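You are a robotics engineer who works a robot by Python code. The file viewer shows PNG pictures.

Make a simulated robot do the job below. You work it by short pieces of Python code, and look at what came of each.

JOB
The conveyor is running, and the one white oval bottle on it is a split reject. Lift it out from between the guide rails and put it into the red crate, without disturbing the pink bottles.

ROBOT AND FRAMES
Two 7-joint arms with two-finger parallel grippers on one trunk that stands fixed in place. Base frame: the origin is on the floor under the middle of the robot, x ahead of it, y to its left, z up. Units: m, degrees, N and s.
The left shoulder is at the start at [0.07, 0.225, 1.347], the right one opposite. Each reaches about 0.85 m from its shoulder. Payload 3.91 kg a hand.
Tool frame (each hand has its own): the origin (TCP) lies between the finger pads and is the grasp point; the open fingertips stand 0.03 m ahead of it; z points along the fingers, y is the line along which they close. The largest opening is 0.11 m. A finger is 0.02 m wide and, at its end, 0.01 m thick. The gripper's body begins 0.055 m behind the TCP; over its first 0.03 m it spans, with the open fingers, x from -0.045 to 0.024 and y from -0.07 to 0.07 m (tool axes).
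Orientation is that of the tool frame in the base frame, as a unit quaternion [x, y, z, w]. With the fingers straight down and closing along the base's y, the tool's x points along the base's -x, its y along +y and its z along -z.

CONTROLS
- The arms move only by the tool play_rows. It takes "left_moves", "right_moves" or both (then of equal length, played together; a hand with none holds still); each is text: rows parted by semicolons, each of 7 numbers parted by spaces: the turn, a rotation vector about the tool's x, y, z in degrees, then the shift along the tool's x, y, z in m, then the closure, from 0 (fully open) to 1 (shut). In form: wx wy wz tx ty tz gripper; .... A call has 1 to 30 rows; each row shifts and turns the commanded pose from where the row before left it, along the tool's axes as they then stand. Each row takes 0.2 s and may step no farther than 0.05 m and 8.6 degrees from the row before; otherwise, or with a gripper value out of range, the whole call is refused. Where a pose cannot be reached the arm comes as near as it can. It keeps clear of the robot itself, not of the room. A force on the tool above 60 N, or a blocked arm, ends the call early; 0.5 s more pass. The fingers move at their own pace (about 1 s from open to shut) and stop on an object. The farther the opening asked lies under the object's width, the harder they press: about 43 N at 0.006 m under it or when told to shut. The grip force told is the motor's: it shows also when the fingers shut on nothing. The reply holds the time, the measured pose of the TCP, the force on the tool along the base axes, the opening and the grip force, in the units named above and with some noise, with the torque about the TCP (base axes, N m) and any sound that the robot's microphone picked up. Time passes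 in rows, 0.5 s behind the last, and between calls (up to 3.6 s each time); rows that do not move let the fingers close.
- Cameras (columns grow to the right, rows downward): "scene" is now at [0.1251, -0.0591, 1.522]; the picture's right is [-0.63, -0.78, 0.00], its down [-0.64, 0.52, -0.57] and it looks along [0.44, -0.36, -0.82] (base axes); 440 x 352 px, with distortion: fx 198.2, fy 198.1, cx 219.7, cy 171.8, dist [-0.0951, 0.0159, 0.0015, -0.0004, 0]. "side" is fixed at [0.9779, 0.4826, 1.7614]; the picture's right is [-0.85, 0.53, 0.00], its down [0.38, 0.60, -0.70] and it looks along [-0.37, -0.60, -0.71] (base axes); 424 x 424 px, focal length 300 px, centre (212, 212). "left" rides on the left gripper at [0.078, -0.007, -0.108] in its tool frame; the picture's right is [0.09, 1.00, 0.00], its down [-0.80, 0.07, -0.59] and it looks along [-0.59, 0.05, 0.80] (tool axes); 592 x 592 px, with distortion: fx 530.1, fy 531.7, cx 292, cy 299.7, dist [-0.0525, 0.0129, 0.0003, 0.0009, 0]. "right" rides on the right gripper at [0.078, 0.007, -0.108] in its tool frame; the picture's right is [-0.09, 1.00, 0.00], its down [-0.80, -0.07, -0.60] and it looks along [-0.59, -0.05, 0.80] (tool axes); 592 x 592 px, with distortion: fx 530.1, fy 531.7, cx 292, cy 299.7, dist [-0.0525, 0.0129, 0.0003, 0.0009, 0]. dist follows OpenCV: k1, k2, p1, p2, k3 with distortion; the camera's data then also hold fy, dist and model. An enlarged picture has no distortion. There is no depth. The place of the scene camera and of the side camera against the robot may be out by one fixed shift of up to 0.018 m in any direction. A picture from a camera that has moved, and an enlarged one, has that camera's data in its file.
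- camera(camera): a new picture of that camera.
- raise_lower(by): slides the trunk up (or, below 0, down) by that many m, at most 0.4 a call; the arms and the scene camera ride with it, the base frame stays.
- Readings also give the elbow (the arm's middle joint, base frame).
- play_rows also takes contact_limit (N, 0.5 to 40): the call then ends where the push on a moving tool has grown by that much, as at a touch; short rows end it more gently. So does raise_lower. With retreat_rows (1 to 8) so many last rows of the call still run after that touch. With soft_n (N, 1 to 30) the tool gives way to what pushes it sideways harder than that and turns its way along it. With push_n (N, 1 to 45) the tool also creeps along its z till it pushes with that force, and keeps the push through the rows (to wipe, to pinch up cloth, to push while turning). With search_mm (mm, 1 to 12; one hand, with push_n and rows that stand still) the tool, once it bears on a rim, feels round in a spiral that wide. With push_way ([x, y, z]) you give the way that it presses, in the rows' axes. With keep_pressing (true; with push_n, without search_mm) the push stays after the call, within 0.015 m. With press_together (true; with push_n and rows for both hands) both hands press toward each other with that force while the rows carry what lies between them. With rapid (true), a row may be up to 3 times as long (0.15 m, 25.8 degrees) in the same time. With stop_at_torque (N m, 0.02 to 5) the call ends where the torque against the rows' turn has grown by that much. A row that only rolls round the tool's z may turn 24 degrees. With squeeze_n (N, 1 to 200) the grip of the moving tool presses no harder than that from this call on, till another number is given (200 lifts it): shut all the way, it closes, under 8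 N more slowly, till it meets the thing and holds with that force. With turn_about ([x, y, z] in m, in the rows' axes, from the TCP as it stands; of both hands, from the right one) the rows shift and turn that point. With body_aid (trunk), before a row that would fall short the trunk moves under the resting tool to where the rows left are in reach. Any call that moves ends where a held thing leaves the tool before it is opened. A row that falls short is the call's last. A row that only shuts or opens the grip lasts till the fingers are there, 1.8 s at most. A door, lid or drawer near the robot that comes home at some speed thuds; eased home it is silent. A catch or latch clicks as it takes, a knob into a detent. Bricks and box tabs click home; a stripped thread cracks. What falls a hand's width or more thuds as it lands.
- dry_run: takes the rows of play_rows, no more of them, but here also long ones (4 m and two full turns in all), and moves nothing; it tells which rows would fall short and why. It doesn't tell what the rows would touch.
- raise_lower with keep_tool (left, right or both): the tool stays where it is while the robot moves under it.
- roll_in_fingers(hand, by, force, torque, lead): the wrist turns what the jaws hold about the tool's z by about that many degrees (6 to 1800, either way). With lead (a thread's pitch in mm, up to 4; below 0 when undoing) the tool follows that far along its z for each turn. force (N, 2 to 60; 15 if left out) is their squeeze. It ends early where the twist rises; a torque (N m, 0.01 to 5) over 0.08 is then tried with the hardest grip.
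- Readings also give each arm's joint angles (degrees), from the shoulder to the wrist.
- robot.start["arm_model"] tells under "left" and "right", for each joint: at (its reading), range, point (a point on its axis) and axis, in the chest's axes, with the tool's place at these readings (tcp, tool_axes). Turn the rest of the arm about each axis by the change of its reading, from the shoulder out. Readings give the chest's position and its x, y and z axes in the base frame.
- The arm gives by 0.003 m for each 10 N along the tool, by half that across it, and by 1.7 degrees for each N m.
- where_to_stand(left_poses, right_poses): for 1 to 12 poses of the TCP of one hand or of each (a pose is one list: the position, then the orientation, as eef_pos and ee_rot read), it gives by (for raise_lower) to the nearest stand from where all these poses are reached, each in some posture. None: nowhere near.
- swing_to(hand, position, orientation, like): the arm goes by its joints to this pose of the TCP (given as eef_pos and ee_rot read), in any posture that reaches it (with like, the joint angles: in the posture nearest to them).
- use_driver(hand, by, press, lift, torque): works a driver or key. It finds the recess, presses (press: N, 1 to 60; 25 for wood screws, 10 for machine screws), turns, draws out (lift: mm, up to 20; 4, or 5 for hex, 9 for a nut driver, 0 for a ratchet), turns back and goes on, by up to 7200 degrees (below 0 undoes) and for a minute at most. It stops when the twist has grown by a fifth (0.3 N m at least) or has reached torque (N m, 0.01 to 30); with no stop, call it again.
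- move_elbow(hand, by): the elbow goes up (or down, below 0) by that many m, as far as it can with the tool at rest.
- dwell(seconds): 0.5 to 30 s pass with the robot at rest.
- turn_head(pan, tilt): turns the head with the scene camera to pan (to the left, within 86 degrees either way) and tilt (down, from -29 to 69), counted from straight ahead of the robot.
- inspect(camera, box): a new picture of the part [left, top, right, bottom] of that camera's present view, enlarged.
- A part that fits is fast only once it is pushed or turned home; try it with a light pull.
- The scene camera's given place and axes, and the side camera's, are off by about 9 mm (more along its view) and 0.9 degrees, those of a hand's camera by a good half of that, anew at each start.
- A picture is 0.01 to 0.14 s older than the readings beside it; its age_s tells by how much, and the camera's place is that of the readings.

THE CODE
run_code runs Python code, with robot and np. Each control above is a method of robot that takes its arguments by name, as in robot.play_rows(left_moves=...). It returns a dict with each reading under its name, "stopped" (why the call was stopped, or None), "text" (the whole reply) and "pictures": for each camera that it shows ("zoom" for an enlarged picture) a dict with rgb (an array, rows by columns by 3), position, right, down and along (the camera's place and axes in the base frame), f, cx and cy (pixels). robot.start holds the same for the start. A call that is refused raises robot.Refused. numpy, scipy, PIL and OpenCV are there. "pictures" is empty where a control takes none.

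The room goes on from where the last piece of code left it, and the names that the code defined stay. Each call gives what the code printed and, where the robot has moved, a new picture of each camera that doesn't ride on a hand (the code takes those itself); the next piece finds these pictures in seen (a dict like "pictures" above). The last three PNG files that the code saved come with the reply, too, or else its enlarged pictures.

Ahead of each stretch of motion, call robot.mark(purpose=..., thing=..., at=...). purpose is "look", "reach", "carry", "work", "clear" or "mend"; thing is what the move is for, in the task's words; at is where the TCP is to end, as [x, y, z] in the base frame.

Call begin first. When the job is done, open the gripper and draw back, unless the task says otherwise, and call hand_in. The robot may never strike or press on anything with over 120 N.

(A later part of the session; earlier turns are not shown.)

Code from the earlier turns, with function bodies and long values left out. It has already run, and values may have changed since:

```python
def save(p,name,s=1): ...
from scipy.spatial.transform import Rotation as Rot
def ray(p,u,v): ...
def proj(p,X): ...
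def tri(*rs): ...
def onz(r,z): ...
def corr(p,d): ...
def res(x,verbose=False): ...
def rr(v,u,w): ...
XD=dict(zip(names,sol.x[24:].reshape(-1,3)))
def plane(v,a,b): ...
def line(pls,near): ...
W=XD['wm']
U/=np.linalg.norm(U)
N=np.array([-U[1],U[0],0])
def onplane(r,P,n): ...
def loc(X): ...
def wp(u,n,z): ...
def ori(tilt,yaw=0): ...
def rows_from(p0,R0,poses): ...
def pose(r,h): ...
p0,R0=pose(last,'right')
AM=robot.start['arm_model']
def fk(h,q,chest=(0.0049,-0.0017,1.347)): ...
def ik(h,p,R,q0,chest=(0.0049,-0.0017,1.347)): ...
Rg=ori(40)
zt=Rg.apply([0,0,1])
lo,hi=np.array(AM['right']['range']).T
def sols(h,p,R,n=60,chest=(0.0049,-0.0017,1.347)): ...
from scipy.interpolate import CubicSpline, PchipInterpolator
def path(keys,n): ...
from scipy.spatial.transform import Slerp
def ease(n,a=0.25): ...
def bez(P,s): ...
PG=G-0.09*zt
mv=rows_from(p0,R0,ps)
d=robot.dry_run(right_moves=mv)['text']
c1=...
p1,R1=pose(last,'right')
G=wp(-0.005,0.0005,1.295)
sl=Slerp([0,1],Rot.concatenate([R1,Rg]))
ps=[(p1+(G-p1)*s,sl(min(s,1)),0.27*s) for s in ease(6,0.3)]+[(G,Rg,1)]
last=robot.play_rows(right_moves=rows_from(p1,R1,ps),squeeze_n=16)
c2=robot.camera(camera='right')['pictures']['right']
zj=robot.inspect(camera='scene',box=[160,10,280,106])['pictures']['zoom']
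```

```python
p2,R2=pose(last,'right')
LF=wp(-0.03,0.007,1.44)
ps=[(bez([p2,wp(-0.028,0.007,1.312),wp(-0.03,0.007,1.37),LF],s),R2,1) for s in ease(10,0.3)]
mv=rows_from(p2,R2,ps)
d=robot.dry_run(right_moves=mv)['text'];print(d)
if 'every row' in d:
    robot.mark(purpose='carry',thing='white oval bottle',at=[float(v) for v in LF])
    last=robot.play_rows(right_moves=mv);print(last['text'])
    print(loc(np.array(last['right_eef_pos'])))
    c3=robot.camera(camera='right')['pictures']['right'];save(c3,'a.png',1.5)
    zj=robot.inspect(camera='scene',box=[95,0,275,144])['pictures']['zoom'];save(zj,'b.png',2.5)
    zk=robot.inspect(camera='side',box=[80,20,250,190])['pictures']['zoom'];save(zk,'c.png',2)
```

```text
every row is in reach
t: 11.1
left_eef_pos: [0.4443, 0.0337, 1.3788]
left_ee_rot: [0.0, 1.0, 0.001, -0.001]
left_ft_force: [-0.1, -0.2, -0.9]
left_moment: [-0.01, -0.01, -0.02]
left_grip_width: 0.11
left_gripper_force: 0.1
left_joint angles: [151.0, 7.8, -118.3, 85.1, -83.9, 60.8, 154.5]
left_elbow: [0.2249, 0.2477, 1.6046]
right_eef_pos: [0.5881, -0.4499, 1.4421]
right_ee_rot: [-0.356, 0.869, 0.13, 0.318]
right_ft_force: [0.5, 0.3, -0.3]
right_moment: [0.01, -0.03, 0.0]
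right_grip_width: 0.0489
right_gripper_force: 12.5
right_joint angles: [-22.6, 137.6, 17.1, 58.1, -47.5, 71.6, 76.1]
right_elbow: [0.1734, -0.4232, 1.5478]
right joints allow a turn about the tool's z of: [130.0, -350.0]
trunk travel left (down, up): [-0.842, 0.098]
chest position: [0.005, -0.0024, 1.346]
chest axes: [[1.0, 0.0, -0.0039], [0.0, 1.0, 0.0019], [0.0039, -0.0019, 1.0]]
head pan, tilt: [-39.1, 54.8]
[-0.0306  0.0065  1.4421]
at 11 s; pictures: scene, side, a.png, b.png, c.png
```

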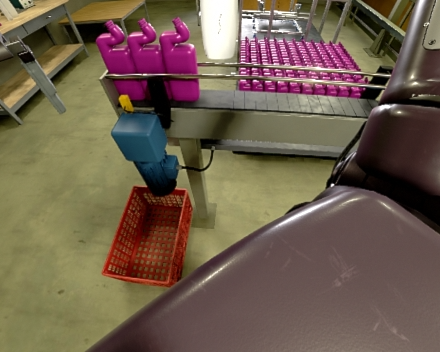

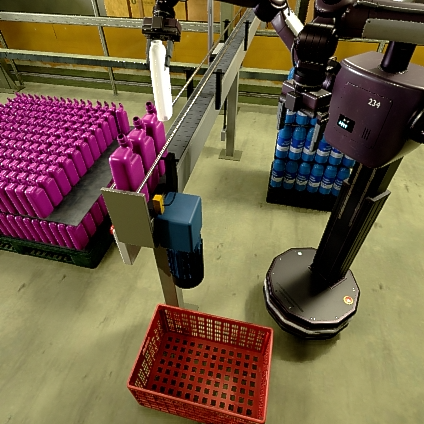

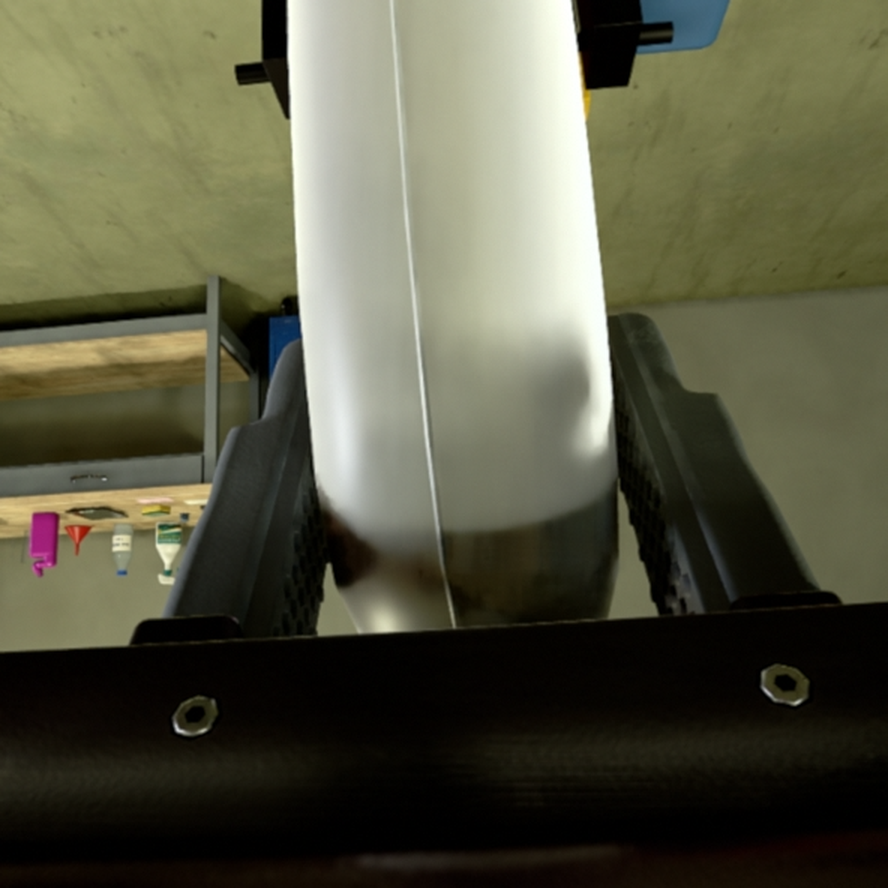

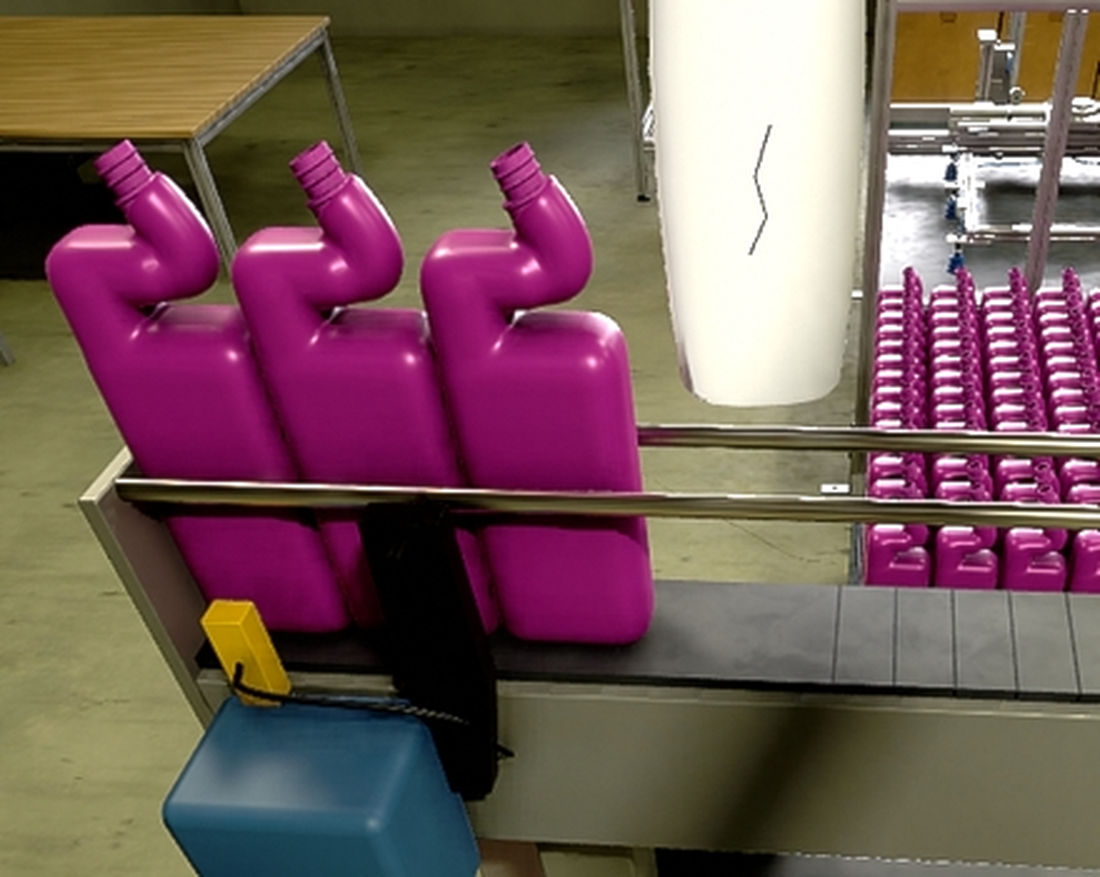

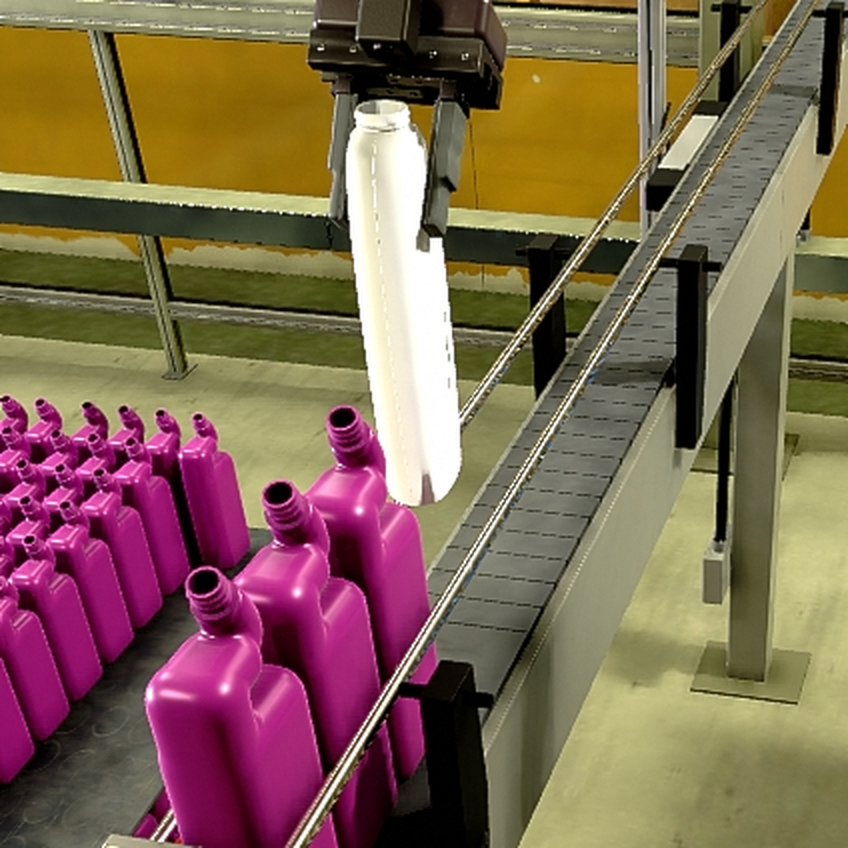

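```python
def fkfull(h,q,chest):
    m=AM[h];T=np.eye(4);pts=[];ax=[]
    for i in range(7):
        P=np.array(m['point'][i]);a=np.array(m['axis'][i]);a=a/np.linalg.norm(a)
        pts.append(T[:3,:3]@P+T[:3,3]);ax.append(T[:3,:3]@a)
        Rm=Rot.from_rotvec(a*np.radians(q[i]-m['at'][i])).as_matrix();S=np.eye(4);S[:3,:3]=Rm;S[:3,3]=P-Rm@P;T=T@S
    return T[:3,:3]@np.array(m['tcp'])+T[:3,3]+chest,Rot.from_matrix(T[:3,:3]@np.array(m['tool_axes']).T),np.array(pts)+chest,np.array(ax)
def spheres(h,q,chest,op=0.11):
    p,R,pts,ax=fkfull(h,q,np.array(chest));S=[]
    def cap(nm,a,b,r,n=8):
        for s in np.linspace(0,1,n):S.append((nm,a+(b-a)*s,r))
    t=lambda *v:p+R.apply(v)
    cap('upper',pts[1],pts[3],0.058);cap('fore',pts[3],pts[4],0.043,14);cap('j5',pts[4]-0.03*ax[4],pts[4]+0.03*ax[4],0.047,3)
    cap('j6',pts[5]-0.025*ax[5],pts[5]+0.025*ax[5],0.042,3);cap('fl',pts[5],t(0,0,-0.11),0.042,5)
    cap('body',t(0,-0.05,-0.085),t(0,0.05,-0.085),0.037,5);cap('cam',t(0.092,0.007,-0.13),t(0.092,0.007,-0.13),0.027,1)
    for s in(-1,1):cap('fing',t(0,s*(op/2+.008),-0.05),t(0,s*(op/2+.008),0.022),0.014,5)
    return [s[0] for s in S],np.array([s[1] for s in S]),np.array([s[2] for s in S])
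boxes={'wAD':((0.223,-0.06,0),(0.24,0.54,0.32)),'wDC':((0.223,0.523,0),(0.623,0.54,0.32)),'wBC':((0.606,-0.06,0),(0.623,0.54,0.32)),
'gear':((0.12,0.04,0.64),(0.325,0.195,1.09)),'conv':((-2,-0.06,0.9),(0.36,0.075,1.21)),'leg':((0.0,-0.04,0),(0.14,0.06,1.0)),'pink':((0.046,-0.03,1.1),(0.35,0.04,1.355))}
def locs(X):return np.c_[(X-W)@U,(X-W)@N,X[:,2]]
ql=np.array(last['left_joint angles'])
def clear(q,cz,ql=ql):
    ch=(0.005,-0.002,cz);nm,X,r=spheres('right',q,ch,0.08);L=locs(X);best=(9,)
    for k,(a,b) in boxes.items():
        d=np.linalg.norm(np.maximum(0,np.maximum(np.array(a)-L,L-np.array(b))),axis=1)-r
        if d.min()<best[0]:best=(round(float(d.min()),3),k,nm[d.argmin()])
    n2,X2,r2=spheres('left',ql,ch);D=np.linalg.norm(X[:,None]-X2[None],axis=2)-r[:,None]-r2[None]
    i,j=np.unravel_index(D.argmin(),D.shape)
    return best,(round(float(D.min()),3),nm[i],n2[j])
def dik(h,p,R,q,ch):
    q=q.copy()
    for it in range(30):
        a,B,pts,ax=fkfull(h,q,np.array(ch));e=np.r_[p-a,(R*B.inv()).as_rotvec()]
        if np.linalg.norm(e)<1e-4:break
        J=np.vstack([np.cross(ax,a-pts).T,ax.T]);free=np.ones(7,bool)
        for k in range(3):
            Jf=J*free;dq=np.degrees(Jf.T@np.linalg.solve(Jf@Jf.T+1e-4*np.eye(6),e))
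            bad=((q<=lo)&(dq<0))|((q>=hi)&(dq>0))
            if not bad.any():break
            free&=~bad
        q=np.clip(q+dq*min(1,3/max(np.abs(dq).max(),1e-9)),lo,hi)
    return q,np.linalg.norm(e)
def sim(keys,n=28,show=False):
    q=np.array(last['right_joint angles']);em=0
    for k in path(keys,n):
        q,e=dik('right',wp(*k[:3]),ori(40,k[3]),q,(0.005,-0.002,1.346));em=max(em,e)
        if show:print(k.round(2),q.round(0),round(e,3),clear(q,1.346))
    cz=1.346-(k[2]-0.213)
    return q,em,cz
keys=[(-0.03,0.007,1.44,0),(-0.03,0.14,1.44,0),(-0.03,0.25,1.3,0),(-0.01,0.3,1.1,0),(0.15,0.36,1.03,-10),(0.41,0.37,1.04,-30)]
q,em,cz=sim(keys,show=True);print(cz,clear(q,cz),locs(fkfull('right',q,np.array((0.005,-0.002,cz)))[2][3:6]))
```

```text
[-0.03  0.05  1.44  0.  ] [-16. 134.  19.  69. -51.  65.  77.] 0.0 ((0.078, 'pink', 'fing'), (0.329, 'fing', 'body'))
[-0.03  0.08  1.44  0.  ] [ -9. 130.  20.  78. -55.  60.  79.] 0.0 ((0.078, 'pink', 'fing'), (0.298, 'fing', 'body'))
[-0.03  0.12  1.44  0.  ] [ -3. 127.  21.  86. -58.  56.  82.] 0.0 ((0.082, 'pink', 'fing'), (0.271, 'fing', 'body'))
[-0.03  0.14  1.44  0.  ] [  2. 124.  22.  93. -60.  53.  85.] 0.0 ((0.093, 'pink', 'fing'), (0.249, 'fing', 'body'))
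[-0.03  0.17  1.43  0.  ] [  6. 121.  22. 100. -62.  50.  88.] 0.0 ((0.103, 'pink', 'fing'), (0.231, 'fing', 'body'))
[-0.03  0.19  1.4   0.  ] [ 10. 115.  21. 108. -64.  45.  91.] 0.0 ((0.113, 'pink', 'fing'), (0.218, 'fing', 'fing'))
[-0.03  0.22  1.37  0.  ] [ 15. 108.  18. 116. -66.  39.  93.] 0.0 ((0.128, 'pink', 'fing'), (0.204, 'fing', 'fing'))
[-0.03  0.23  1.33  0.  ] [ 21.  99.  14. 122. -71.  32.  93.] 0.0 ((0.141, 'conv', 'fing'), (0.196, 'fing', 'fing'))
[-0.03  0.25  1.3   0.  ] [ 26.  85.  13. 127. -83.  22.  92.] 0.0 ((0.133, 'conv', 'fing'), (0.197, 'fing', 'fing'))
[-0.03  0.26  1.27  0.  ] [  9.  79.  27. 131. -84.  17.  91.] 0.0 ((0.13, 'conv', 'fing'), (0.204, 'fing', 'fing'))
[-0.03  0.27  1.23  0.  ] [  1.  73.  30. 134. -84.  11.  89.] 0.0 ((0.131, 'conv', 'body'), (0.218, 'body', 'fing'))
[-0.02  0.28  1.19  0.  ] [ -4.  67.  29. 136. -83.   5.  86.] 0.0 ((0.122, 'conv', 'body'), (0.224, 'body', 'fing'))
[-0.02  0.28  1.16  0.  ] [ -9.  63.  27. 136. -81.  -2.  82.] 0.0 ((0.122, 'conv', 'body'), (0.234, 'body', 'fing'))
[-0.02  0.29  1.13  0.  ] [-12.  59.  24. 136. -78.  -7.  77.] 0.0 ((0.118, 'gear', 'fing'), (0.245, 'body', 'fing'))
[-0.01  0.3   1.1   0.  ] [-15.  57.  20. 136. -75. -12.  74.] 0.0 ((0.115, 'gear', 'fing'), (0.254, 'body', 'fing'))
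[ 0.    0.31  1.08 -0.52] [-13.  56.  14. 136. -71. -17.  73.] 0.0 ((0.11, 'gear', 'fing'), (0.252, 'j6', 'fing'))
[ 0.03  0.32  1.06 -2.  ] [ -7.  54.   2. 134. -68. -25.  73.] 0.0 ((0.099, 'gear', 'fing'), (0.232, 'j6', 'fing'))
[ 0.06  0.34  1.05 -4.13] [  1.  48. -10. 131. -67. -34.  74.] 0.0 ((0.092, 'gear', 'fing'), (0.208, 'j6', 'fing'))
[ 0.1   0.35  1.04 -6.58] [  7.  41. -19. 127. -66. -43.  74.] 0.0 ((0.093, 'gear', 'fing'), (0.183, 'j6', 'fing'))
[ 0.14  0.36  1.03 -9.03] [ 12.  34. -25. 122. -64. -50.  73.] 0.0 ((0.094, 'gear', 'body'), (0.161, 'j6', 'fing'))
[  0.17   0.36   1.03 -11.25] [ 17.  29. -29. 117. -62. -55.  73.] 0.0 ((0.092, 'gear', 'body'), (0.142, 'j6', 'fing'))
[  0.2    0.36   1.03 -13.56] [ 21.  24. -32. 112. -59. -59.  72.] 0.0 ((0.096, 'gear', 'body'), (0.127, 'j6', 'fing'))
[  0.23   0.37   1.03 -15.99] [ 25.  20. -36. 106. -54. -62.  71.] 0.0 ((0.101, 'gear', 'body'), (0.117, 'j6', 'fing'))
[  0.27   0.37   1.03 -18.55] [ 29.  16. -40. 100. -48. -64.  69.] 0.0 ((0.105, 'gear', 'body'), (0.111, 'j5', 'fing'))
[  0.3    0.37   1.03 -21.23] [ 34.  12. -44.  93. -43. -65.  68.] 0.0 ((0.109, 'gear', 'fing'), (0.097, 'j5', 'fing'))
[  0.34   0.37   1.03 -24.04] [ 39.   8. -47.  85. -37. -65.  68.] 0.0 ((0.111, 'gear', 'fing'), (0.089, 'j5', 'fing'))
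[  0.37   0.37   1.04 -26.96] [ 44.   2. -50.  75. -32. -65.  68.] 0.0 ((0.118, 'gear', 'fing'), (0.088, 'j5', 'fing'))
[  0.41   0.37   1.04 -30.  ] [ 50.  -4. -53.  64. -28. -63.  67.] 0.0 ((0.123, 'gear', 'body'), (0.097, 'j5', 'fing'))
0.519 ((-0.023, 'wAD', 'j5'), (0.097, 'j5', 'fing')) [[-0.0465  0.3902  0.3366]
 [ 0.2374  0.3983  0.3677]
 [ 0.3043  0.4311  0.3586]]
at 11 s; pictures: none, as the robot has not moved
```

```python
import time
def ik_el(p,R,ez,q0,cz):
    ch=np.array((0.005,-0.002,cz));q=q0.copy()
    for it in range(60):
        a,B,pts,ax=fkfull('right',q,ch);e=np.r_[p-a,(R*B.inv()).as_rotvec(),cz+ez-pts[3][2]]
        if np.linalg.norm(e)<2e-4:break
        Je=np.zeros(7);Je[:3]=np.cross(ax[:3],pts[3]-pts[:3])[:,2]
        J=np.vstack([np.cross(ax,a-pts).T,ax.T,Je]);dq=np.degrees(J.T@np.linalg.solve(J@J.T+1e-5*np.eye(7),e))
        q=np.clip(q+dq*min(1,10/max(np.abs(dq).max(),1e-9)),lo,hi)
    return q,np.linalg.norm(e)
t0=time.time();out=[]
for u in(0.39,0.41,0.43,0.45):
  for n in(0.30,0.35,0.40):
    for yaw in(-45,-30,-15,0,15):
      for ez in(-0.06,-0.02,0.02):
        cz=0.52
        q,e=ik_el(wp(u,n,0.213),ori(40,yaw),ez,np.array([83.,-4,-101,58,-47,-29,130]),cz)
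        if e<1e-3:
            c=clear(q,cz);out.append((c[0][0],u,n,yaw,ez,q.round(0),c))
out.sort(key=lambda o:-o[0])
for o in out[:30]:print(o[1:])
print(time.time()-t0)
```

```text
(0.45, 0.3, -45, -0.06, array([ 77., -20., -82.,  18., -43., -35., 109.]), ((0.063, 'wAD', 'fore'), (0.036, 'fore', 'fing')))
(0.45, 0.3, -30, -0.06, array([ 78., -11., -89.,  32., -43., -24., 105.]), ((0.046, 'wAD', 'j6'), (0.048, 'fore', 'fing')))
(0.45, 0.3, -30, -0.02, array([  88.,  -15., -122.,   34.,  -40.,   -3.,  135.]), ((0.046, 'wAD', 'j6'), (0.017, 'fore', 'fing')))
(0.45, 0.35, -30, -0.02, array([  87.,  -15., -115.,   40.,  -44.,  -12.,  135.]), ((0.046, 'wAD', 'j6'), (0.012, 'fore', 'fing')))
(0.43, 0.3, -45, -0.06, array([ 78., -12., -88.,  34., -48., -36., 121.]), ((0.045, 'wAD', 'j6'), (0.041, 'fore', 'fing')))
(0.43, 0.3, -45, -0.02, array([  88.,  -18., -120.,   33.,  -49.,  -11.,  148.]), ((0.045, 'wAD', 'j6'), (0.009, 'fore', 'fing')))
(0.45, 0.35, -30, -0.06, array([ 78., -11., -90.,  39., -45., -29., 112.]), ((0.045, 'wAD', 'j6'), (0.039, 'fore', 'fing')))
(0.45, 0.3, -15, -0.06, array([ 78.,  -6., -89.,  35., -41., -13.,  93.]), ((0.035, 'wAD', 'j6'), (0.062, 'fore', 'fing')))
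(0.45, 0.3, -15, -0.02, array([  88.,   -9., -118.,   39.,  -33.,    2.,  119.]), ((0.035, 'wAD', 'j6'), (0.037, 'fore', 'fing')))
(0.45, 0.35, -15, -0.02, array([  87.,   -9., -113.,   46.,  -37.,   -6.,  120.]), ((0.035, 'wAD', 'j6'), (0.026, 'fore', 'fing')))
(0.45, 0.35, -15, 0.02, array([  97.,  -15., -137.,   49.,  -25.,    5.,  143.]), ((0.035, 'wAD', 'j5'), (0.001, 'fore', 'fing')))
(0.45, 0.35, -15, -0.06, array([ 78.,  -6., -91.,  44., -42., -19., 100.]), ((0.034, 'wAD', 'j6'), (0.051, 'fore', 'fing')))
(0.43, 0.35, -45, -0.06, array([ 77., -14., -89.,  39., -52., -40., 128.]), ((0.032, 'wDC', 'cam'), (0.035, 'fore', 'fing')))
(0.43, 0.35, -45, -0.02, array([  87.,  -19., -114.,   38.,  -53.,  -18.,  150.]), ((0.032, 'wDC', 'cam'), (0.01, 'fore', 'fing')))
(0.45, 0.3, 15, -0.06, array([  79.,  -20., -116.,    4.,  -35.,   37.,   79.]), ((0.032, 'wAD', 'cam'), (0.047, 'fore', 'fing')))
(0.45, 0.35, -45, -0.06, array([ 77., -21., -86.,  26., -48., -38., 120.]), ((0.032, 'wDC', 'cam'), (0.035, 'fore', 'fing')))
(0.45, 0.35, 15, -0.06, array([ 78.,  -9., -85.,  28., -46.,   6.,  63.]), ((0.032, 'wAD', 'cam'), (0.06, 'fore', 'fing')))
(0.45, 0.35, 15, -0.02, array([  88.,   -7., -121.,   39.,  -25.,   22.,   98.]), ((0.032, 'wAD', 'cam'), (0.046, 'fore', 'fing')))
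(0.45, 0.4, 15, -0.06, array([ 78.,  -6., -90.,  41., -43.,   2.,  75.]), ((0.032, 'wAD', 'cam'), (0.053, 'fore', 'fing')))
(0.45, 0.4, 15, -0.02, array([  87.,   -7., -114.,   46.,  -29.,   13.,   97.]), ((0.032, 'wAD', 'cam'), (0.034, 'fore', 'fing')))
(0.41, 0.35, -45, 0.02, array([  96.,  -19., -130.,   51.,  -50.,   -8.,  168.]), ((0.031, 'wAD', 'j6'), (-0.006, 'fore', 'fing')))
(0.43, 0.3, -30, 0.02, array([  97.,  -14., -137.,   48.,  -33.,    1.,  153.]), ((0.031, 'wAD', 'j6'), (0.003, 'fore', 'fing')))
(0.43, 0.35, -30, 0.02, array([  96.,  -15., -130.,   52.,  -39.,   -6.,  153.]), ((0.031, 'wAD', 'j6'), (-0.006, 'fore', 'fing')))
(0.41, 0.3, -45, 0.02, array([  97.,  -17., -136.,   48.,  -45.,   -3.,  166.]), ((0.03, 'wAD', 'j6'), (-0.007, 'fore', 'fing')))
(0.45, 0.3, 0, -0.06, array([ 78.,  -7., -86.,  28., -43.,  -1.,  75.]), ((0.029, 'wAD', 'cam'), (0.068, 'fore', 'fing')))
(0.45, 0.3, 0, -0.02, array([  88.,   -7., -122.,   37.,  -26.,   16.,  109.]), ((0.029, 'wAD', 'cam'), (0.05, 'fore', 'fing')))
(0.45, 0.35, 0, -0.06, array([ 78.,  -4., -90.,  41., -41.,  -6.,  85.]), ((0.029, 'wAD', 'cam'), (0.061, 'fore', 'fing')))
(0.45, 0.35, 0, -0.02, array([  87.,   -6., -114.,   45.,  -31.,    6.,  107.]), ((0.029, 'wAD', 'cam'), (0.04, 'fore', 'fing')))
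(0.45, 0.4, 0, -0.06, array([ 78.,  -5., -92.,  49., -41., -11.,  91.]), ((0.029, 'wAD', 'cam'), (0.049, 'fore', 'fing')))
(0.45, 0.4, 0, -0.02, array([  87.,   -7., -111.,   51.,  -33.,   -1.,  109.]), ((0.029, 'wAD', 'cam'), (0.027, 'fore', 'fing')))
0.7039694786071777
at 11 s; pictures: none, as the robot has not moved
```

```python
out=[]
for u in(0.43,0.44,0.45,0.46,0.47):
  for n in(0.28,0.30,0.32,0.34,0.36):
    for yaw in(-45,-40,-35,-30,-25):
      for ez in(-0.13,-0.11,-0.09,-0.07):
       for cz in(0.52,0.55):
        q,e=ik_el(wp(u,n,0.213),ori(40,yaw),ez,np.array([73.,-4,-81,48,-47,-29,110]),cz)
        if e<1e-3 and q[3]>26 and q[1]>-19:
            c=clear(q,cz);out.append((min(c[0][0],c[1][0]),u,n,yaw,ez,cz,q.round(0),c))
out.sort(key=lambda o:-o[0])
for o in out[:14]:print(o[1:])
print()
for o in [o for o in out if o[4]<=-0.11][:8]:print(o[1:])
for mid in ([(-0.03,0.14,1.44,0),(-0.03,0.25,1.3,0),(-0.01,0.3,1.1,0),(0.15,0.35,1.03,-10)],
            [(-0.03,0.14,1.44,0),(-0.04,0.24,1.3,0),(-0.02,0.3,1.15,0),(0.15,0.35,1.08,0)],
            [(-0.03,0.14,1.44,0),(-0.04,0.24,1.3,0),(-0.02,0.3,1.15,-10),(0.15,0.33,1.08,-30)],
            [(-0.03,0.14,1.44,0),(-0.04,0.24,1.3,5),(-0.02,0.32,1.15,15),(0.15,0.38,1.06,15)],
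            [(-0.03,0.14,1.44,0),(-0.04,0.24,1.3,0),(-0.01,0.3,1.05,0),(0.15,0.35,0.95,-10)]):
    q,em,cz=sim([(-0.03,0.007,1.44,0)]+mid+[(0.45,0.32,1.035,-35)])
    print(q.round(0),round(em,3),cz,clear(q,cz),fkfull('right',q,np.zeros(3))[2][3][2])
```

```text
(0.46, 0.34, -30, -0.07, 0.55, array([ 75., -17., -94.,  26., -40., -23., 109.]), ((0.055, 'wAD', 'j6'), (0.054, 'fore', 'fing')))
(0.46, 0.36, -30, -0.09, 0.55, array([ 71., -15., -81.,  32., -38., -34.,  98.]), ((0.053, 'wDC', 'cam'), (0.07, 'fore', 'fing')))
(0.46, 0.36, -30, -0.07, 0.55, array([ 76., -17., -95.,  29., -41., -25., 111.]), ((0.053, 'wDC', 'cam'), (0.053, 'fore', 'fing')))
(0.45, 0.3, -35, -0.07, 0.52, array([ 75., -12., -81.,  30., -42., -33., 101.]), ((0.053, 'wAD', 'j6'), (0.052, 'fore', 'fing')))
(0.45, 0.34, -40, -0.09, 0.55, array([ 70., -16., -79.,  29., -38., -41., 103.]), ((0.052, 'wDC', 'cam'), (0.07, 'fore', 'fing')))
(0.45, 0.34, -35, -0.09, 0.55, array([ 71., -14., -81.,  33., -38., -37., 102.]), ((0.052, 'wAD', 'j5'), (0.071, 'fore', 'fing')))
(0.46, 0.32, -25, -0.07, 0.52, array([ 75., -11., -82.,  31., -41., -26.,  95.]), ((0.052, 'wAD', 'j6'), (0.052, 'fore', 'fing')))
(0.44, 0.32, -45, -0.09, 0.55, array([ 70., -15., -79.,  29., -39., -43., 106.]), ((0.051, 'wAD', 'j5'), (0.071, 'fore', 'fing')))
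(0.45, 0.32, -35, -0.07, 0.55, array([ 76., -16., -94.,  27., -41., -26., 112.]), ((0.051, 'wAD', 'j6'), (0.055, 'fore', 'fing')))
(0.45, 0.34, -35, -0.07, 0.55, array([ 76., -16., -94.,  30., -42., -28., 115.]), ((0.051, 'wAD', 'j6'), (0.054, 'fore', 'fing')))
(0.46, 0.34, -25, -0.07, 0.55, array([ 76., -15., -95.,  29., -39., -20., 105.]), ((0.051, 'wAD', 'j6'), (0.056, 'fore', 'fing')))
(0.46, 0.36, -25, -0.09, 0.55, array([ 71., -13., -82.,  34., -38., -31.,  95.]), ((0.051, 'wAD', 'j5'), (0.072, 'fore', 'fing')))
(0.46, 0.36, -25, -0.07, 0.55, array([ 76., -15., -95.,  33., -40., -22., 108.]), ((0.051, 'wAD', 'j6'), (0.055, 'fore', 'fing')))
(0.47, 0.36, -25, -0.09, 0.55, array([ 70., -17., -78.,  27., -35., -31.,  88.]), ((0.051, 'wAD', 'j5'), (0.07, 'fore', 'fing')))

(0.43, 0.34, -45, -0.11, 0.55, array([ 66., -11., -74.,  39., -38., -52., 104.]), ((0.038, 'wAD', 'j5'), (0.086, 'fore', 'fing')))
(0.44, 0.36, -35, -0.11, 0.55, array([ 67., -10., -76.,  42., -38., -45.,  99.]), ((0.038, 'wAD', 'j5'), (0.087, 'fore', 'fing')))
(0.45, 0.36, -35, -0.11, 0.55, array([ 66., -13., -73.,  37., -35., -45.,  93.]), ((0.038, 'wAD', 'j5'), (0.086, 'fore', 'fing')))
(0.44, 0.34, -45, -0.11, 0.55, array([ 66., -14., -71.,  35., -34., -52.,  98.]), ((0.037, 'wAD', 'j5'), (0.087, 'fore', 'fing')))
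(0.43, 0.34, -40, -0.11, 0.55, array([ 67.,  -9., -75.,  42., -38., -48., 102.]), ((0.036, 'wAD', 'j5'), (0.088, 'fore', 'fing')))
(0.44, 0.34, -40, -0.11, 0.55, array([ 66., -12., -73.,  38., -35., -48.,  97.]), ((0.036, 'wAD', 'j5'), (0.087, 'fore', 'fing')))
(0.44, 0.36, -30, -0.11, 0.55, array([ 67.,  -8., -76.,  44., -38., -42.,  96.]), ((0.036, 'wAD', 'j5'), (0.088, 'fore', 'fing')))
(0.45, 0.36, -30, -0.11, 0.55, array([ 66., -11., -74.,  39., -36., -42.,  91.]), ((0.036, 'wAD', 'j5'), (0.088, 'fore', 'fing')))
[ 58. -11. -52.  41. -21. -55.  63.] 0.0 0.5240000000000001 ((0.001, 'wAD', 'j5'), (0.105, 'fore', 'fing')) -0.14000295345139913
[ 61. -11. -56.  40. -27. -53.  71.] 0.0 0.5240000000000001 ((0.009, 'wAD', 'j5'), (0.096, 'fore', 'fing')) -0.12876979007385675
[ 67. -11. -65.  37. -34. -47.  85.] 0.0 0.5240000000000001 ((0.027, 'wAD', 'j5'), (0.08, 'fore', 'fing')) -0.10678369432468296
[ 60. -11. -54.  41. -25. -53.  68.] 0.0 0.5240000000000001 ((0.006, 'wAD', 'j5'), (0.1, 'fore', 'fing')) -0.13291771283871195
[ 53. -14. -43.  44.  -6. -58.  42.] 0.0 0.5240000000000001 ((-0.01, 'wAD', 'j5'), (0.121, 'fore', 'fing')) -0.1614453572745368
at 11 s; pictures: none, as the robot has not moved
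```

```python
p3,R3=pose(last,'right')
def mkposes(keys,n=30):
    K=np.array(keys,float);s=np.r_[0,np.cumsum(np.linalg.norm(np.diff(K[:,:3],axis=0),axis=1))]
    f=PchipInterpolator(s,K);ss=np.linspace(0,s[-1],600);D=f(ss);al=np.r_[0,np.cumsum(np.linalg.norm(np.diff(D[:,:3],axis=0),axis=1))]
    return f(np.interp(ease(n,0.12)*al[-1],al,ss)),al[-1]
def sim2(K,show=False):
    q=np.array(last['right_joint angles']);em=0;cm=[9,9];dm=0
    for k in K:
        q2,e=dik('right',wp(*k[:3]),ori(40,k[3]),q,(0.005,-0.002,1.346));em=max(em,e);dm=max(dm,np.abs(q2-q).max());q=q2
        c=clear(q,1.346);cm=[min(cm[0],c[0][0]),min(cm[1],c[1][0])]
        if show:print(k.round(2),q.round(0),round(e,3),c)
    return q,em,1.346-(k[2]-0.213),cm,dm
st=(*loc(p3),0)
cands=[]
for mid in ([(-0.035,0.13,1.44,0),(-0.04,0.24,1.3,0),(-0.02,0.3,1.15,-10),(0.15,0.33,1.08,-30)],
            [(-0.035,0.13,1.44,0),(-0.04,0.23,1.3,0),(-0.01,0.29,1.15,-15),(0.15,0.33,1.08,-35)],
            [(-0.035,0.13,1.44,-2),(-0.04,0.22,1.3,-10),(-0.01,0.28,1.15,-25),(0.15,0.33,1.08,-35)],
            [(-0.035,0.13,1.44,-2),(-0.04,0.22,1.3,-10),(-0.01,0.28,1.15,-25),(0.15,0.32,1.09,-45)],
            [(-0.035,0.13,1.44,0),(-0.04,0.23,1.3,-5),(-0.01,0.29,1.16,-20),(0.15,0.325,1.09,-42)],
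            [(-0.035,0.13,1.44,0),(-0.045,0.22,1.3,-5),(-0.02,0.28,1.15,-20),(0.15,0.325,1.09,-42)],
            ):
  for end in[(0.455,0.335,1.015,-35),(0.45,0.325,1.02,-42)]:
    K,Ln=mkposes([st]+mid+[end]);q,em,cz,cm,dm=sim2(K)
    mv=rows_from(p3,R3,[(wp(*k[:3]),ori(40,k[3]),1) for k in K]);cands.append((K,mv))
    print(len(cands)-1,round(Ln,2),q.round(0),round(em,3),round(cz,3),clear(q,cz),round(fkfull('right',q,np.zeros(3))[2][3][2],3),cm,round(dm),robot.dry_run(right_moves=mv)['text'][:150])
```

```text
0 0.97 [ 66. -13. -67.  33. -31. -45.  84.] 0.0 0.544 ((0.031, 'wAD', 'j5'), (0.087, 'fore', 'fing')) -0.11 [0.071, 0.066] 26 right hand would fall short: row 15 (row 15: joint 4, 5 at its end (1 is at the shoulder); short by 0.011 m and 1.0 degrees; another posture of the ar
1 0.97 [ 67. -15. -67.  31. -31. -49.  90.] 0.0 0.539 ((0.034, 'wAD', 'j5'), (0.081, 'fore', 'fing')) -0.105 [0.071, 0.061] 26 every row is in reach
2 0.96 [ 69. -14. -74.  31. -36. -40.  93.] 0.0 0.544 ((0.043, 'wAD', 'j5'), (0.075, 'fore', 'fing')) -0.096 [0.072, 0.052] 28 every row is in reach
3 0.96 [ 70. -16. -74.  29. -36. -44.  98.] 0.0 0.539 ((0.046, 'wAD', 'j5'), (0.069, 'fore', 'fing')) -0.091 [0.072, 0.047] 28 every row is in reach
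4 0.96 [ 69. -14. -75.  31. -36. -40.  94.] 0.0 0.544 ((0.044, 'wAD', 'j5'), (0.074, 'fore', 'fing')) -0.095 [0.072, 0.052] 22 every row is in reach
5 0.95 [ 70. -16. -74.  29. -36. -44.  99.] 0.0 0.539 ((0.047, 'wAD', 'j5'), (0.068, 'fore', 'fing')) -0.09 [0.072, 0.046] 21 every row is in reach
6 0.95 [ 77. -18. -96.  26. -42. -25. 116.] 0.0 0.544 ((0.056, 'wAD', 'j6'), (0.047, 'fore', 'fing')) -0.064 [0.066, 0.02] 33 every row is in reach
7 0.95 [ 77. -21. -94.  22. -44. -28. 119.] 0.0 0.539 ((0.06, 'wAD', 'j6'), (0.043, 'fore', 'fing')) -0.063 [0.067, 0.02] 34 every row is in reach
8 0.95 [ 75. -17. -91.  27. -42. -28. 111.] 0.001 0.544 ((0.056, 'wAD', 'j6'), (0.051, 'fore', 'fing')) -0.069 [0.07, 0.026] 30 right hand would fall short: row 15 (row 15: joint 4, 5 at its end (1 is at the shoulder); short by 0.033 m and 5.0 degrees; another posture of the ar
9 0.95 [ 75. -19. -89.  23. -43. -32. 114.] 0.001 0.539 ((0.06, 'wAD', 'j6'), (0.047, 'fore', 'fing')) -0.067 [0.071, 0.024] 31 right hand would fall short: row 15 (row 15: joint 4, 5 at its end (1 is at the shoulder); short by 0.03 m and 5.0 degrees; another posture of the arm
10 0.96 [ 75. -17. -91.  27. -42. -28. 111.] 0.0 0.544 ((0.056, 'wAD', 'j6'), (0.051, 'fore', 'fing')) -0.07 [0.07, 0.023] 29 right hand would fall short: row 15 (row 15: joint 4, 5 at its end (1 is at the shoulder); short by 0.009 m and 2.0 degrees; another posture of the ar
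11 0.96 [ 75. -19. -89.  23. -43. -32. 114.] 0.0 0.539 ((0.06, 'wAD', 'j6'), (0.047, 'fore', 'fing')) -0.068 [0.071, 0.022] 29 right hand would fall short: row 15 (row 15: joint 4, 5 at its end (1 is at the shoulder); short by 0.008 m and 1.0 degrees; another posture of the ar
at 11 s; pictures: scene, side
```

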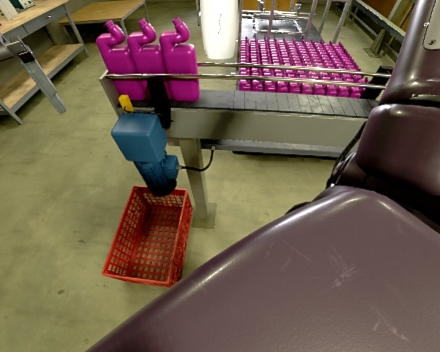

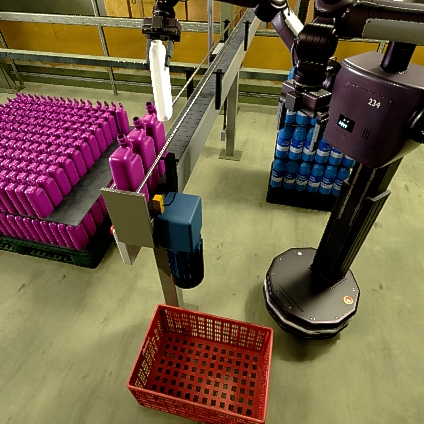

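```python
base=[(-0.035,0.13,1.44,-2),(-0.04,0.22,1.3,-10),(-0.01,0.275,1.14,-25),(0.15,0.33,1.065,-36)]
end=(0.455,0.335,1.015,-35)
for du,dn in[(0,0),(0.01,0),(-0.01,0),(0,0.01),(0,-0.01)]:
    mid=[(a+du,b+dn,c,d) for a,b,c,d in base]
    K,Ln=mkposes([st]+mid+[end]);q,em,cz,cm,dm=sim2(K,show=(du==0 and dn==0))
    mv=rows_from(p3,R3,[(wp(*k[:3]),ori(40,k[3]),1) for k in K])
    print(du,dn,q.round(0),clear(q,cz),cm,round(dm),robot.dry_run(right_moves=mv)['text'][:150])
```

```text
[-0.03  0.01  1.44 -0.01] [-24. 138.  17.  58. -47.  72.  76.] 0.0 ((0.08, 'pink', 'fing'), (0.32, 'upper', 'j5'))
[-0.03  0.03  1.44 -0.09] [-20. 136.  18.  63. -49.  69.  76.] 0.0 ((0.08, 'pink', 'fing'), (0.324, 'upper', 'j5'))
[-0.03  0.05  1.44 -0.33] [-14. 133.  19.  70. -52.  64.  77.] 0.0 ((0.081, 'pink', 'fing'), (0.324, 'fing', 'body'))
[-0.03  0.09  1.44 -0.9 ] [ -7. 130.  20.  80. -56.  59.  80.] 0.0 ((0.082, 'pink', 'fing'), (0.295, 'fing', 'body'))
[-0.03  0.12  1.44 -1.82] [ -0. 126.  21.  89. -60.  54.  84.] 0.0 ((0.089, 'pink', 'fing'), (0.266, 'fing', 'body'))
[-0.04  0.16  1.43 -3.25] [  6. 120.  21.  99. -63.  48.  89.] 0.0 ((0.098, 'pink', 'fing'), (0.244, 'fing', 'body'))
[-0.04  0.18  1.4  -4.82] [ 12. 114.  19. 108. -65.  41.  92.] 0.0 ((0.103, 'pink', 'fing'), (0.234, 'fing', 'fing'))
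[-0.04  0.19  1.36 -6.44] [ 17. 107.  15. 115. -68.  34.  95.] 0.0 ((0.115, 'pink', 'fing'), (0.223, 'fing', 'fing'))
[-0.04  0.21  1.33 -8.21] [ 25.  97.  10. 121. -75.  25.  96.] 0.0 ((0.118, 'conv', 'fing'), (0.218, 'fing', 'fing'))
[ -0.04   0.22   1.3  -10.34] [ 10.  84.  28. 126. -84.  16.  98.] 0.0 ((0.105, 'conv', 'fing'), (0.217, 'fing', 'fing'))
[ -0.04   0.23   1.26 -13.03] [ -0.  79.  35. 132. -84.   9. 101.] 0.0 ((0.101, 'conv', 'fing'), (0.219, 'body', 'fing'))
[ -0.03   0.25   1.23 -16.08] [ -4.  74.  34. 136. -83.   1. 103.] 0.0 ((0.107, 'conv', 'fing'), (0.214, 'body', 'fing'))
[ -0.03   0.26   1.19 -19.38] [ -7.  71.  30. 140. -81.  -8. 106.] 0.0 ((0.117, 'conv', 'fing'), (0.212, 'body', 'fing'))
[ -0.02   0.27   1.16 -22.88] [-10.  70.  23. 142. -76. -17. 108.] 0.0 ((0.128, 'conv', 'fing'), (0.212, 'body', 'fing'))
[ -0.     0.28   1.13 -26.5 ] [ -4.  75.   6. 143. -67. -27. 113.] 0.0 ((0.124, 'gear', 'fing'), (0.209, 'body', 'fing'))
[  0.03   0.3    1.11 -29.63] [ 16.  64. -16. 141. -75. -39. 118.] 0.0 ((0.105, 'gear', 'fing'), (0.19, 'j6', 'fing'))
[  0.06   0.31   1.09 -32.19] [ 25.  53. -27. 136. -82. -49. 124.] 0.0 ((0.088, 'gear', 'fing'), (0.163, 'j6', 'fing'))
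[  0.09   0.32   1.08 -34.21] [ 34.  47. -40. 131. -84. -55. 131.] 0.0 ((0.076, 'gear', 'fing'), (0.139, 'j6', 'fing'))
[  0.12   0.33   1.07 -35.6 ] [ 40.  41. -48. 124. -84. -60. 134.] 0.0 ((0.072, 'gear', 'fing'), (0.119, 'j6', 'fing'))
[  0.16   0.33   1.06 -36.  ] [ 42.  35. -50. 117. -80. -63. 130.] 0.0 ((0.074, 'gear', 'fing'), (0.103, 'j5', 'fing'))
[  0.19   0.33   1.05 -36.  ] [ 44.  31. -53. 110. -74. -64. 124.] 0.0 ((0.075, 'gear', 'fing'), (0.086, 'j5', 'fing'))
[  0.23   0.33   1.05 -35.98] [ 47.  27. -57. 103. -66. -64. 118.] 0.0 ((0.076, 'gear', 'fing'), (0.075, 'j5', 'fing'))
[  0.27   0.33   1.04 -35.94] [ 50.  22. -61.  95. -59. -63. 113.] 0.0 ((0.077, 'gear', 'fing'), (0.068, 'j5', 'fing'))
[  0.3    0.33   1.03 -35.86] [ 54.  17. -64.  87. -53. -61. 108.] 0.0 ((0.078, 'gear', 'fing'), (0.069, 'j5', 'fing'))
[  0.34   0.33   1.02 -35.75] [ 57.  12. -67.  77. -48. -58. 104.] 0.0 ((0.078, 'gear', 'fing'), (0.076, 'j5', 'fing'))
[  0.37   0.33   1.02 -35.58] [ 60.   6. -69.  67. -44. -55. 101.] 0.0 ((0.084, 'gear', 'fing'), (0.089, 'j5', 'fing'))
[  0.41   0.33   1.02 -35.37] [ 63.  -1. -70.  55. -40. -51.  97.] 0.0 ((0.094, 'gear', 'body'), (0.101, 'fore', 'fing'))
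[  0.43   0.33   1.02 -35.18] [ 65.  -7. -71.  44. -36. -47.  93.] 0.0 ((0.099, 'gear', 'body'), (0.092, 'fore', 'fing'))
[  0.45   0.33   1.02 -35.05] [ 67. -12. -71.  35. -34. -44.  90.] 0.0 ((0.103, 'gear', 'body'), (0.084, 'fore', 'fing'))
[  0.46   0.34   1.01 -35.  ] [ 67. -14. -71.  32. -34. -43.  89.] 0.0 ((0.105, 'gear', 'body'), (0.081, 'fore', 'fing'))
0 0 [ 67. -14. -71.  32. -34. -43.  89.] ((0.037, 'wAD', 'j5'), (0.081, 'fore', 'fing')) [0.072, 0.068] 22 every row is in reach
0.01 0 [ 68. -14. -71.  32. -34. -42.  89.] ((0.038, 'wAD', 'j5'), (0.08, 'fore', 'fing')) [0.07, 0.066] 17 every row is in reach
-0.01 0 [ 67. -14. -70.  32. -33. -43.  88.] ((0.036, 'wAD', 'j5'), (0.081, 'fore', 'fing')) [0.074, 0.07] 37 every row is in reach
0 0.01 [ 69. -14. -74.  31. -35. -40.  93.] ((0.043, 'wAD', 'j5'), (0.075, 'fore', 'fing')) [0.08, 0.061] 21 right hand would fall short: row 15 (row 15: joint 4, 5 at its end (1 is at the shoulder); short by 0.025 m and 3.0 degrees; another posture of the ar
0 -0.01 [ 66. -14. -68.  33. -32. -45.  85.] ((0.032, 'wAD', 'j5'), (0.086, 'fore', 'fing')) [0.061, 0.074] 19 every row is in reach
at 11 s; pictures: scene, side
```

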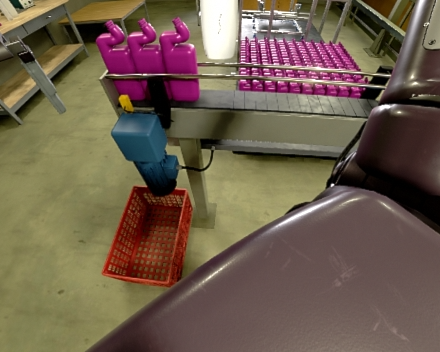

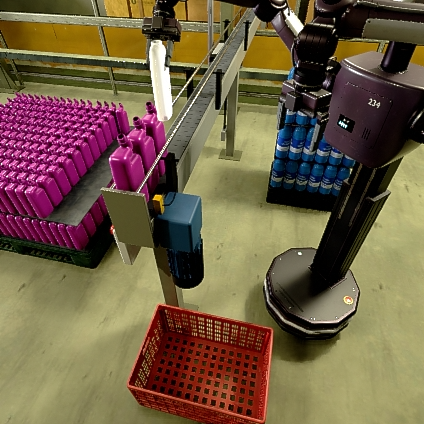

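```python
mid=[(-0.032,0.13,1.44,-2),(-0.033,0.218,1.3,-10),(-0.003,0.273,1.14,-25),(0.155,0.333,1.07,-38)]
K,Ln=mkposes([st]+mid+[end]);q,em,cz,cm,dm=sim2(K)
mv=rows_from(p3,R3,[(wp(*k[:3]),ori(40,k[3]),1) for k in K])
d=robot.dry_run(right_moves=mv)['text'];print(q.round(0),clear(q,cz),cm,dm,d)
if 'every row' in d:
    robot.mark(purpose='carry',thing='white oval bottle',at=[float(v) for v in wp(*end[:3])])
    last=robot.play_rows(right_moves=mv);print(last['text'])
    print(loc(np.array(last['right_eef_pos'])))
    q=np.array(last['right_joint angles']);cz=last['chest position'][2]-(last['right_eef_pos'][2]-0.213)
    for c in np.linspace(last['chest position'][2],cz,8):print(round(c,3),clear(q,c,np.array(last['left_joint angles'])))
    save(robot.camera(camera='right')['pictures']['right'],'a.png',1.2)
    save(robot.camera(camera='left')['pictures']['left'],'b.png',1.2)
```

```text
[ 71. -15. -78.  30. -37. -38.  98.] ((0.049, 'wAD', 'j5'), (0.069, 'fore', 'fing')) [0.075, 0.05] 18.994314739331166 every row is in reach
t: 18.7
left_eef_pos: [0.4431, 0.0355, 1.3793]
left_ee_rot: [0.0, 1.0, 0.001, -0.001]
left_ft_force: [-0.4, -0.7, -0.4]
left_moment: [0.02, 0.0, -0.02]
left_grip_width: 0.11
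left_gripper_force: 0.0
left_joint angles: [151.0, 7.8, -118.1, 85.3, -83.7, 60.7, 155.0]
left_elbow: [0.2237, 0.2454, 1.6045]
right_eef_pos: [0.6977, 0.1268, 1.0133]
right_ee_rot: [-0.083, 0.937, 0.028, 0.339]
right_ft_force: [-0.9, 0.3, -0.3]
right_moment: [0.01, -0.02, 0.02]
right_grip_width: 0.0489
right_gripper_force: 12.7
right_joint angles: [71.2, -12.8, -79.9, 34.4, -39.6, -38.5, 101.5]
right_elbow: [0.3459, -0.1395, 1.2576]
right joints allow a turn about the tool's z of: [130.0, -120.0]
trunk travel left (down, up): [-0.842, 0.098]
chest position: [0.0062, 0.0003, 1.3471]
chest axes: [[1.0, 0.0, -0.0047], [0.0, 1.0, -0.0004], [0.0047, 0.0004, 1.0]]
head pan, tilt: [-39.1, 54.8]
[0.4541 0.3376 1.0133]
1.347 ((0.107, 'gear', 'body'), (0.066, 'fore', 'fing'))
1.233 ((0.107, 'gear', 'body'), (0.066, 'fore', 'fing'))
1.118 ((0.107, 'gear', 'body'), (0.066, 'fore', 'fing'))
1.004 ((0.107, 'gear', 'body'), (0.066, 'fore', 'fing'))
0.89 ((0.107, 'gear', 'body'), (0.066, 'fore', 'fing'))
0.775 ((0.12, 'gear', 'j5'), (0.066, 'fore', 'fing'))
0.661 ((0.075, 'wAD', 'cam'), (0.066, 'fore', 'fing'))
0.547 ((0.054, 'wAD', 'j6'), (0.066, 'fore', 'fing'))
at 19 s; pictures: scene, side, a.png, b.png
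```

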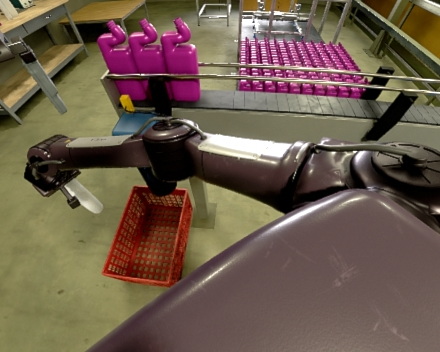

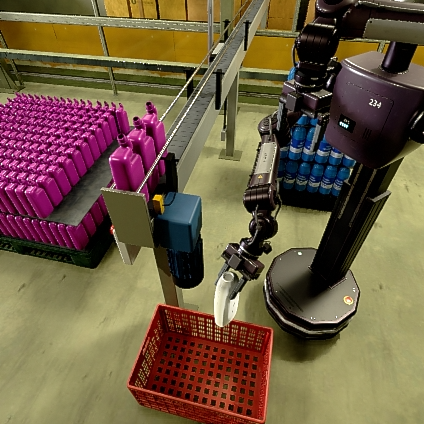

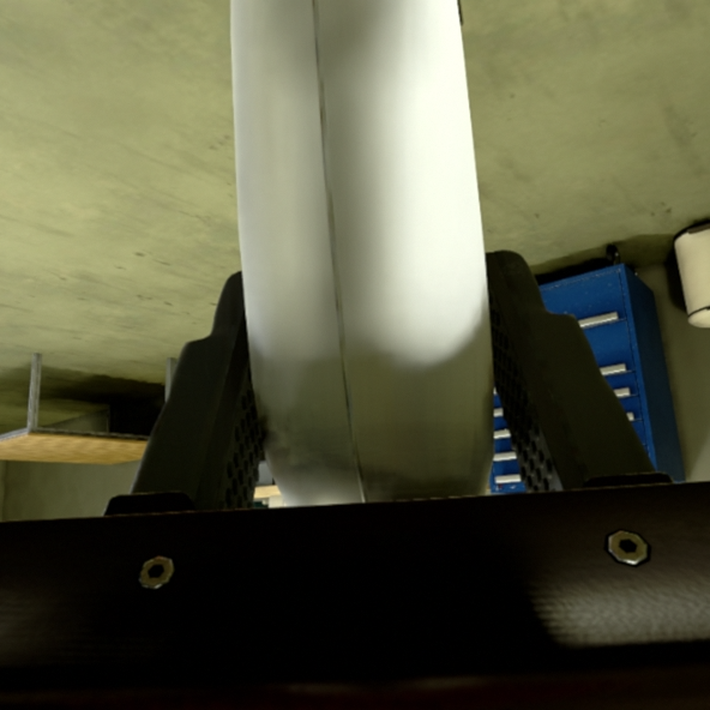

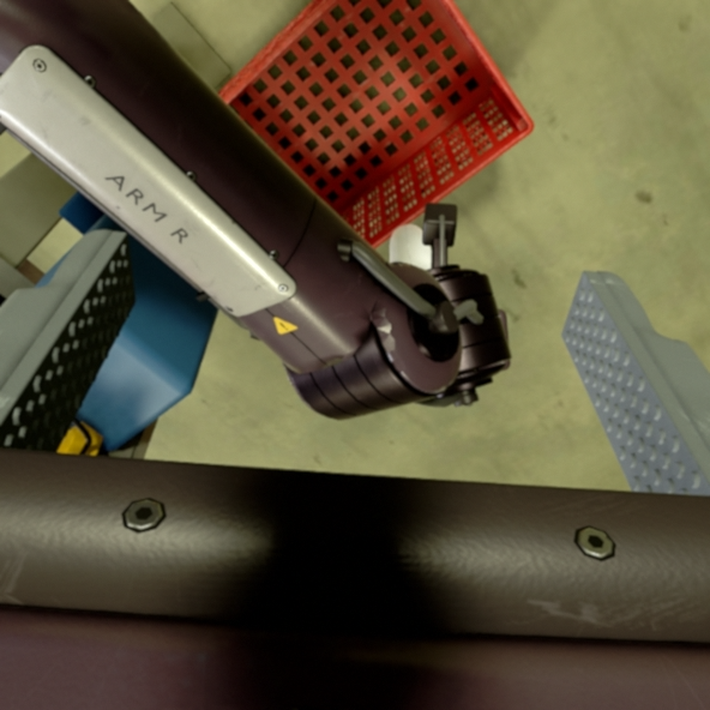

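```python
pc=np.array(last['right_eef_pos'])
robot.mark(purpose='carry',thing='white oval bottle',at=[float(pc[0]),float(pc[1]),0.21])
last=robot.raise_lower(by=-0.4);print(last['stopped'],last['right_eef_pos'],last['right_ft_force'],last['right_joint angles'])
if last['stopped'] is None and np.linalg.norm(np.array(last['right_eef_pos'])[:2]-pc[:2])<0.015:
    last=robot.raise_lower(by=round(0.238-last['right_eef_pos'][2],4));print(last['text'])
print(loc(np.array(last['right_eef_pos'])))
zm=robot.inspect(camera='side',box=[150,274,300,424])['pictures']['zoom'];save(zm,'a.png',2)
cl=robot.camera(camera='left')['pictures']['left'];save(cl,'b.png',1.5)
cr=robot.camera(camera='right')['pictures']['right'];save(cr,'c.png',1.5)
```

```text
None [0.6954, 0.1258, 0.6155] [0.2, 0.0, -0.4] [71.9, -13.1, -81.4, 33.9, -39.9, -37.1, 103.1]
t: 30.6
left_eef_pos: [0.4413, 0.0345, 0.6]
left_ee_rot: [0.0, 1.0, 0.001, -0.001]
left_ft_force: [0.1, -0.5, -0.4]
left_moment: [0.0, -0.02, 0.0]
left_grip_width: 0.11
left_gripper_force: 0.0
left_joint angles: [150.8, 7.3, -118.4, 84.5, -84.0, 60.9, 154.2]
left_elbow: [0.2229, 0.2475, 0.8259]
right_eef_pos: [0.6954, 0.1238, 0.2374]
right_ee_rot: [-0.083, 0.937, 0.03, 0.338]
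right_ft_force: [0.5, -0.7, -0.1]
right_moment: [0.02, 0.02, -0.02]
right_grip_width: 0.0489
right_gripper_force: 12.3
right_joint angles: [72.2, -13.3, -81.4, 33.1, -40.3, -36.6, 103.1]
right_elbow: [0.344, -0.1369, 0.4859]
trunk travel left (down, up): [-0.065, 0.875]
chest position: [0.0035, 0.0006, 0.5692]
chest axes: [[1.0, 0.0, -0.0045], [0.0, 1.0, -0.0005], [0.0045, 0.0005, 1.0]]
head pan, tilt: [-39.1, 54.8]
[0.4503 0.3371 0.2374]
at 31 s; pictures: scene, side, a.png, b.png, c.png
```

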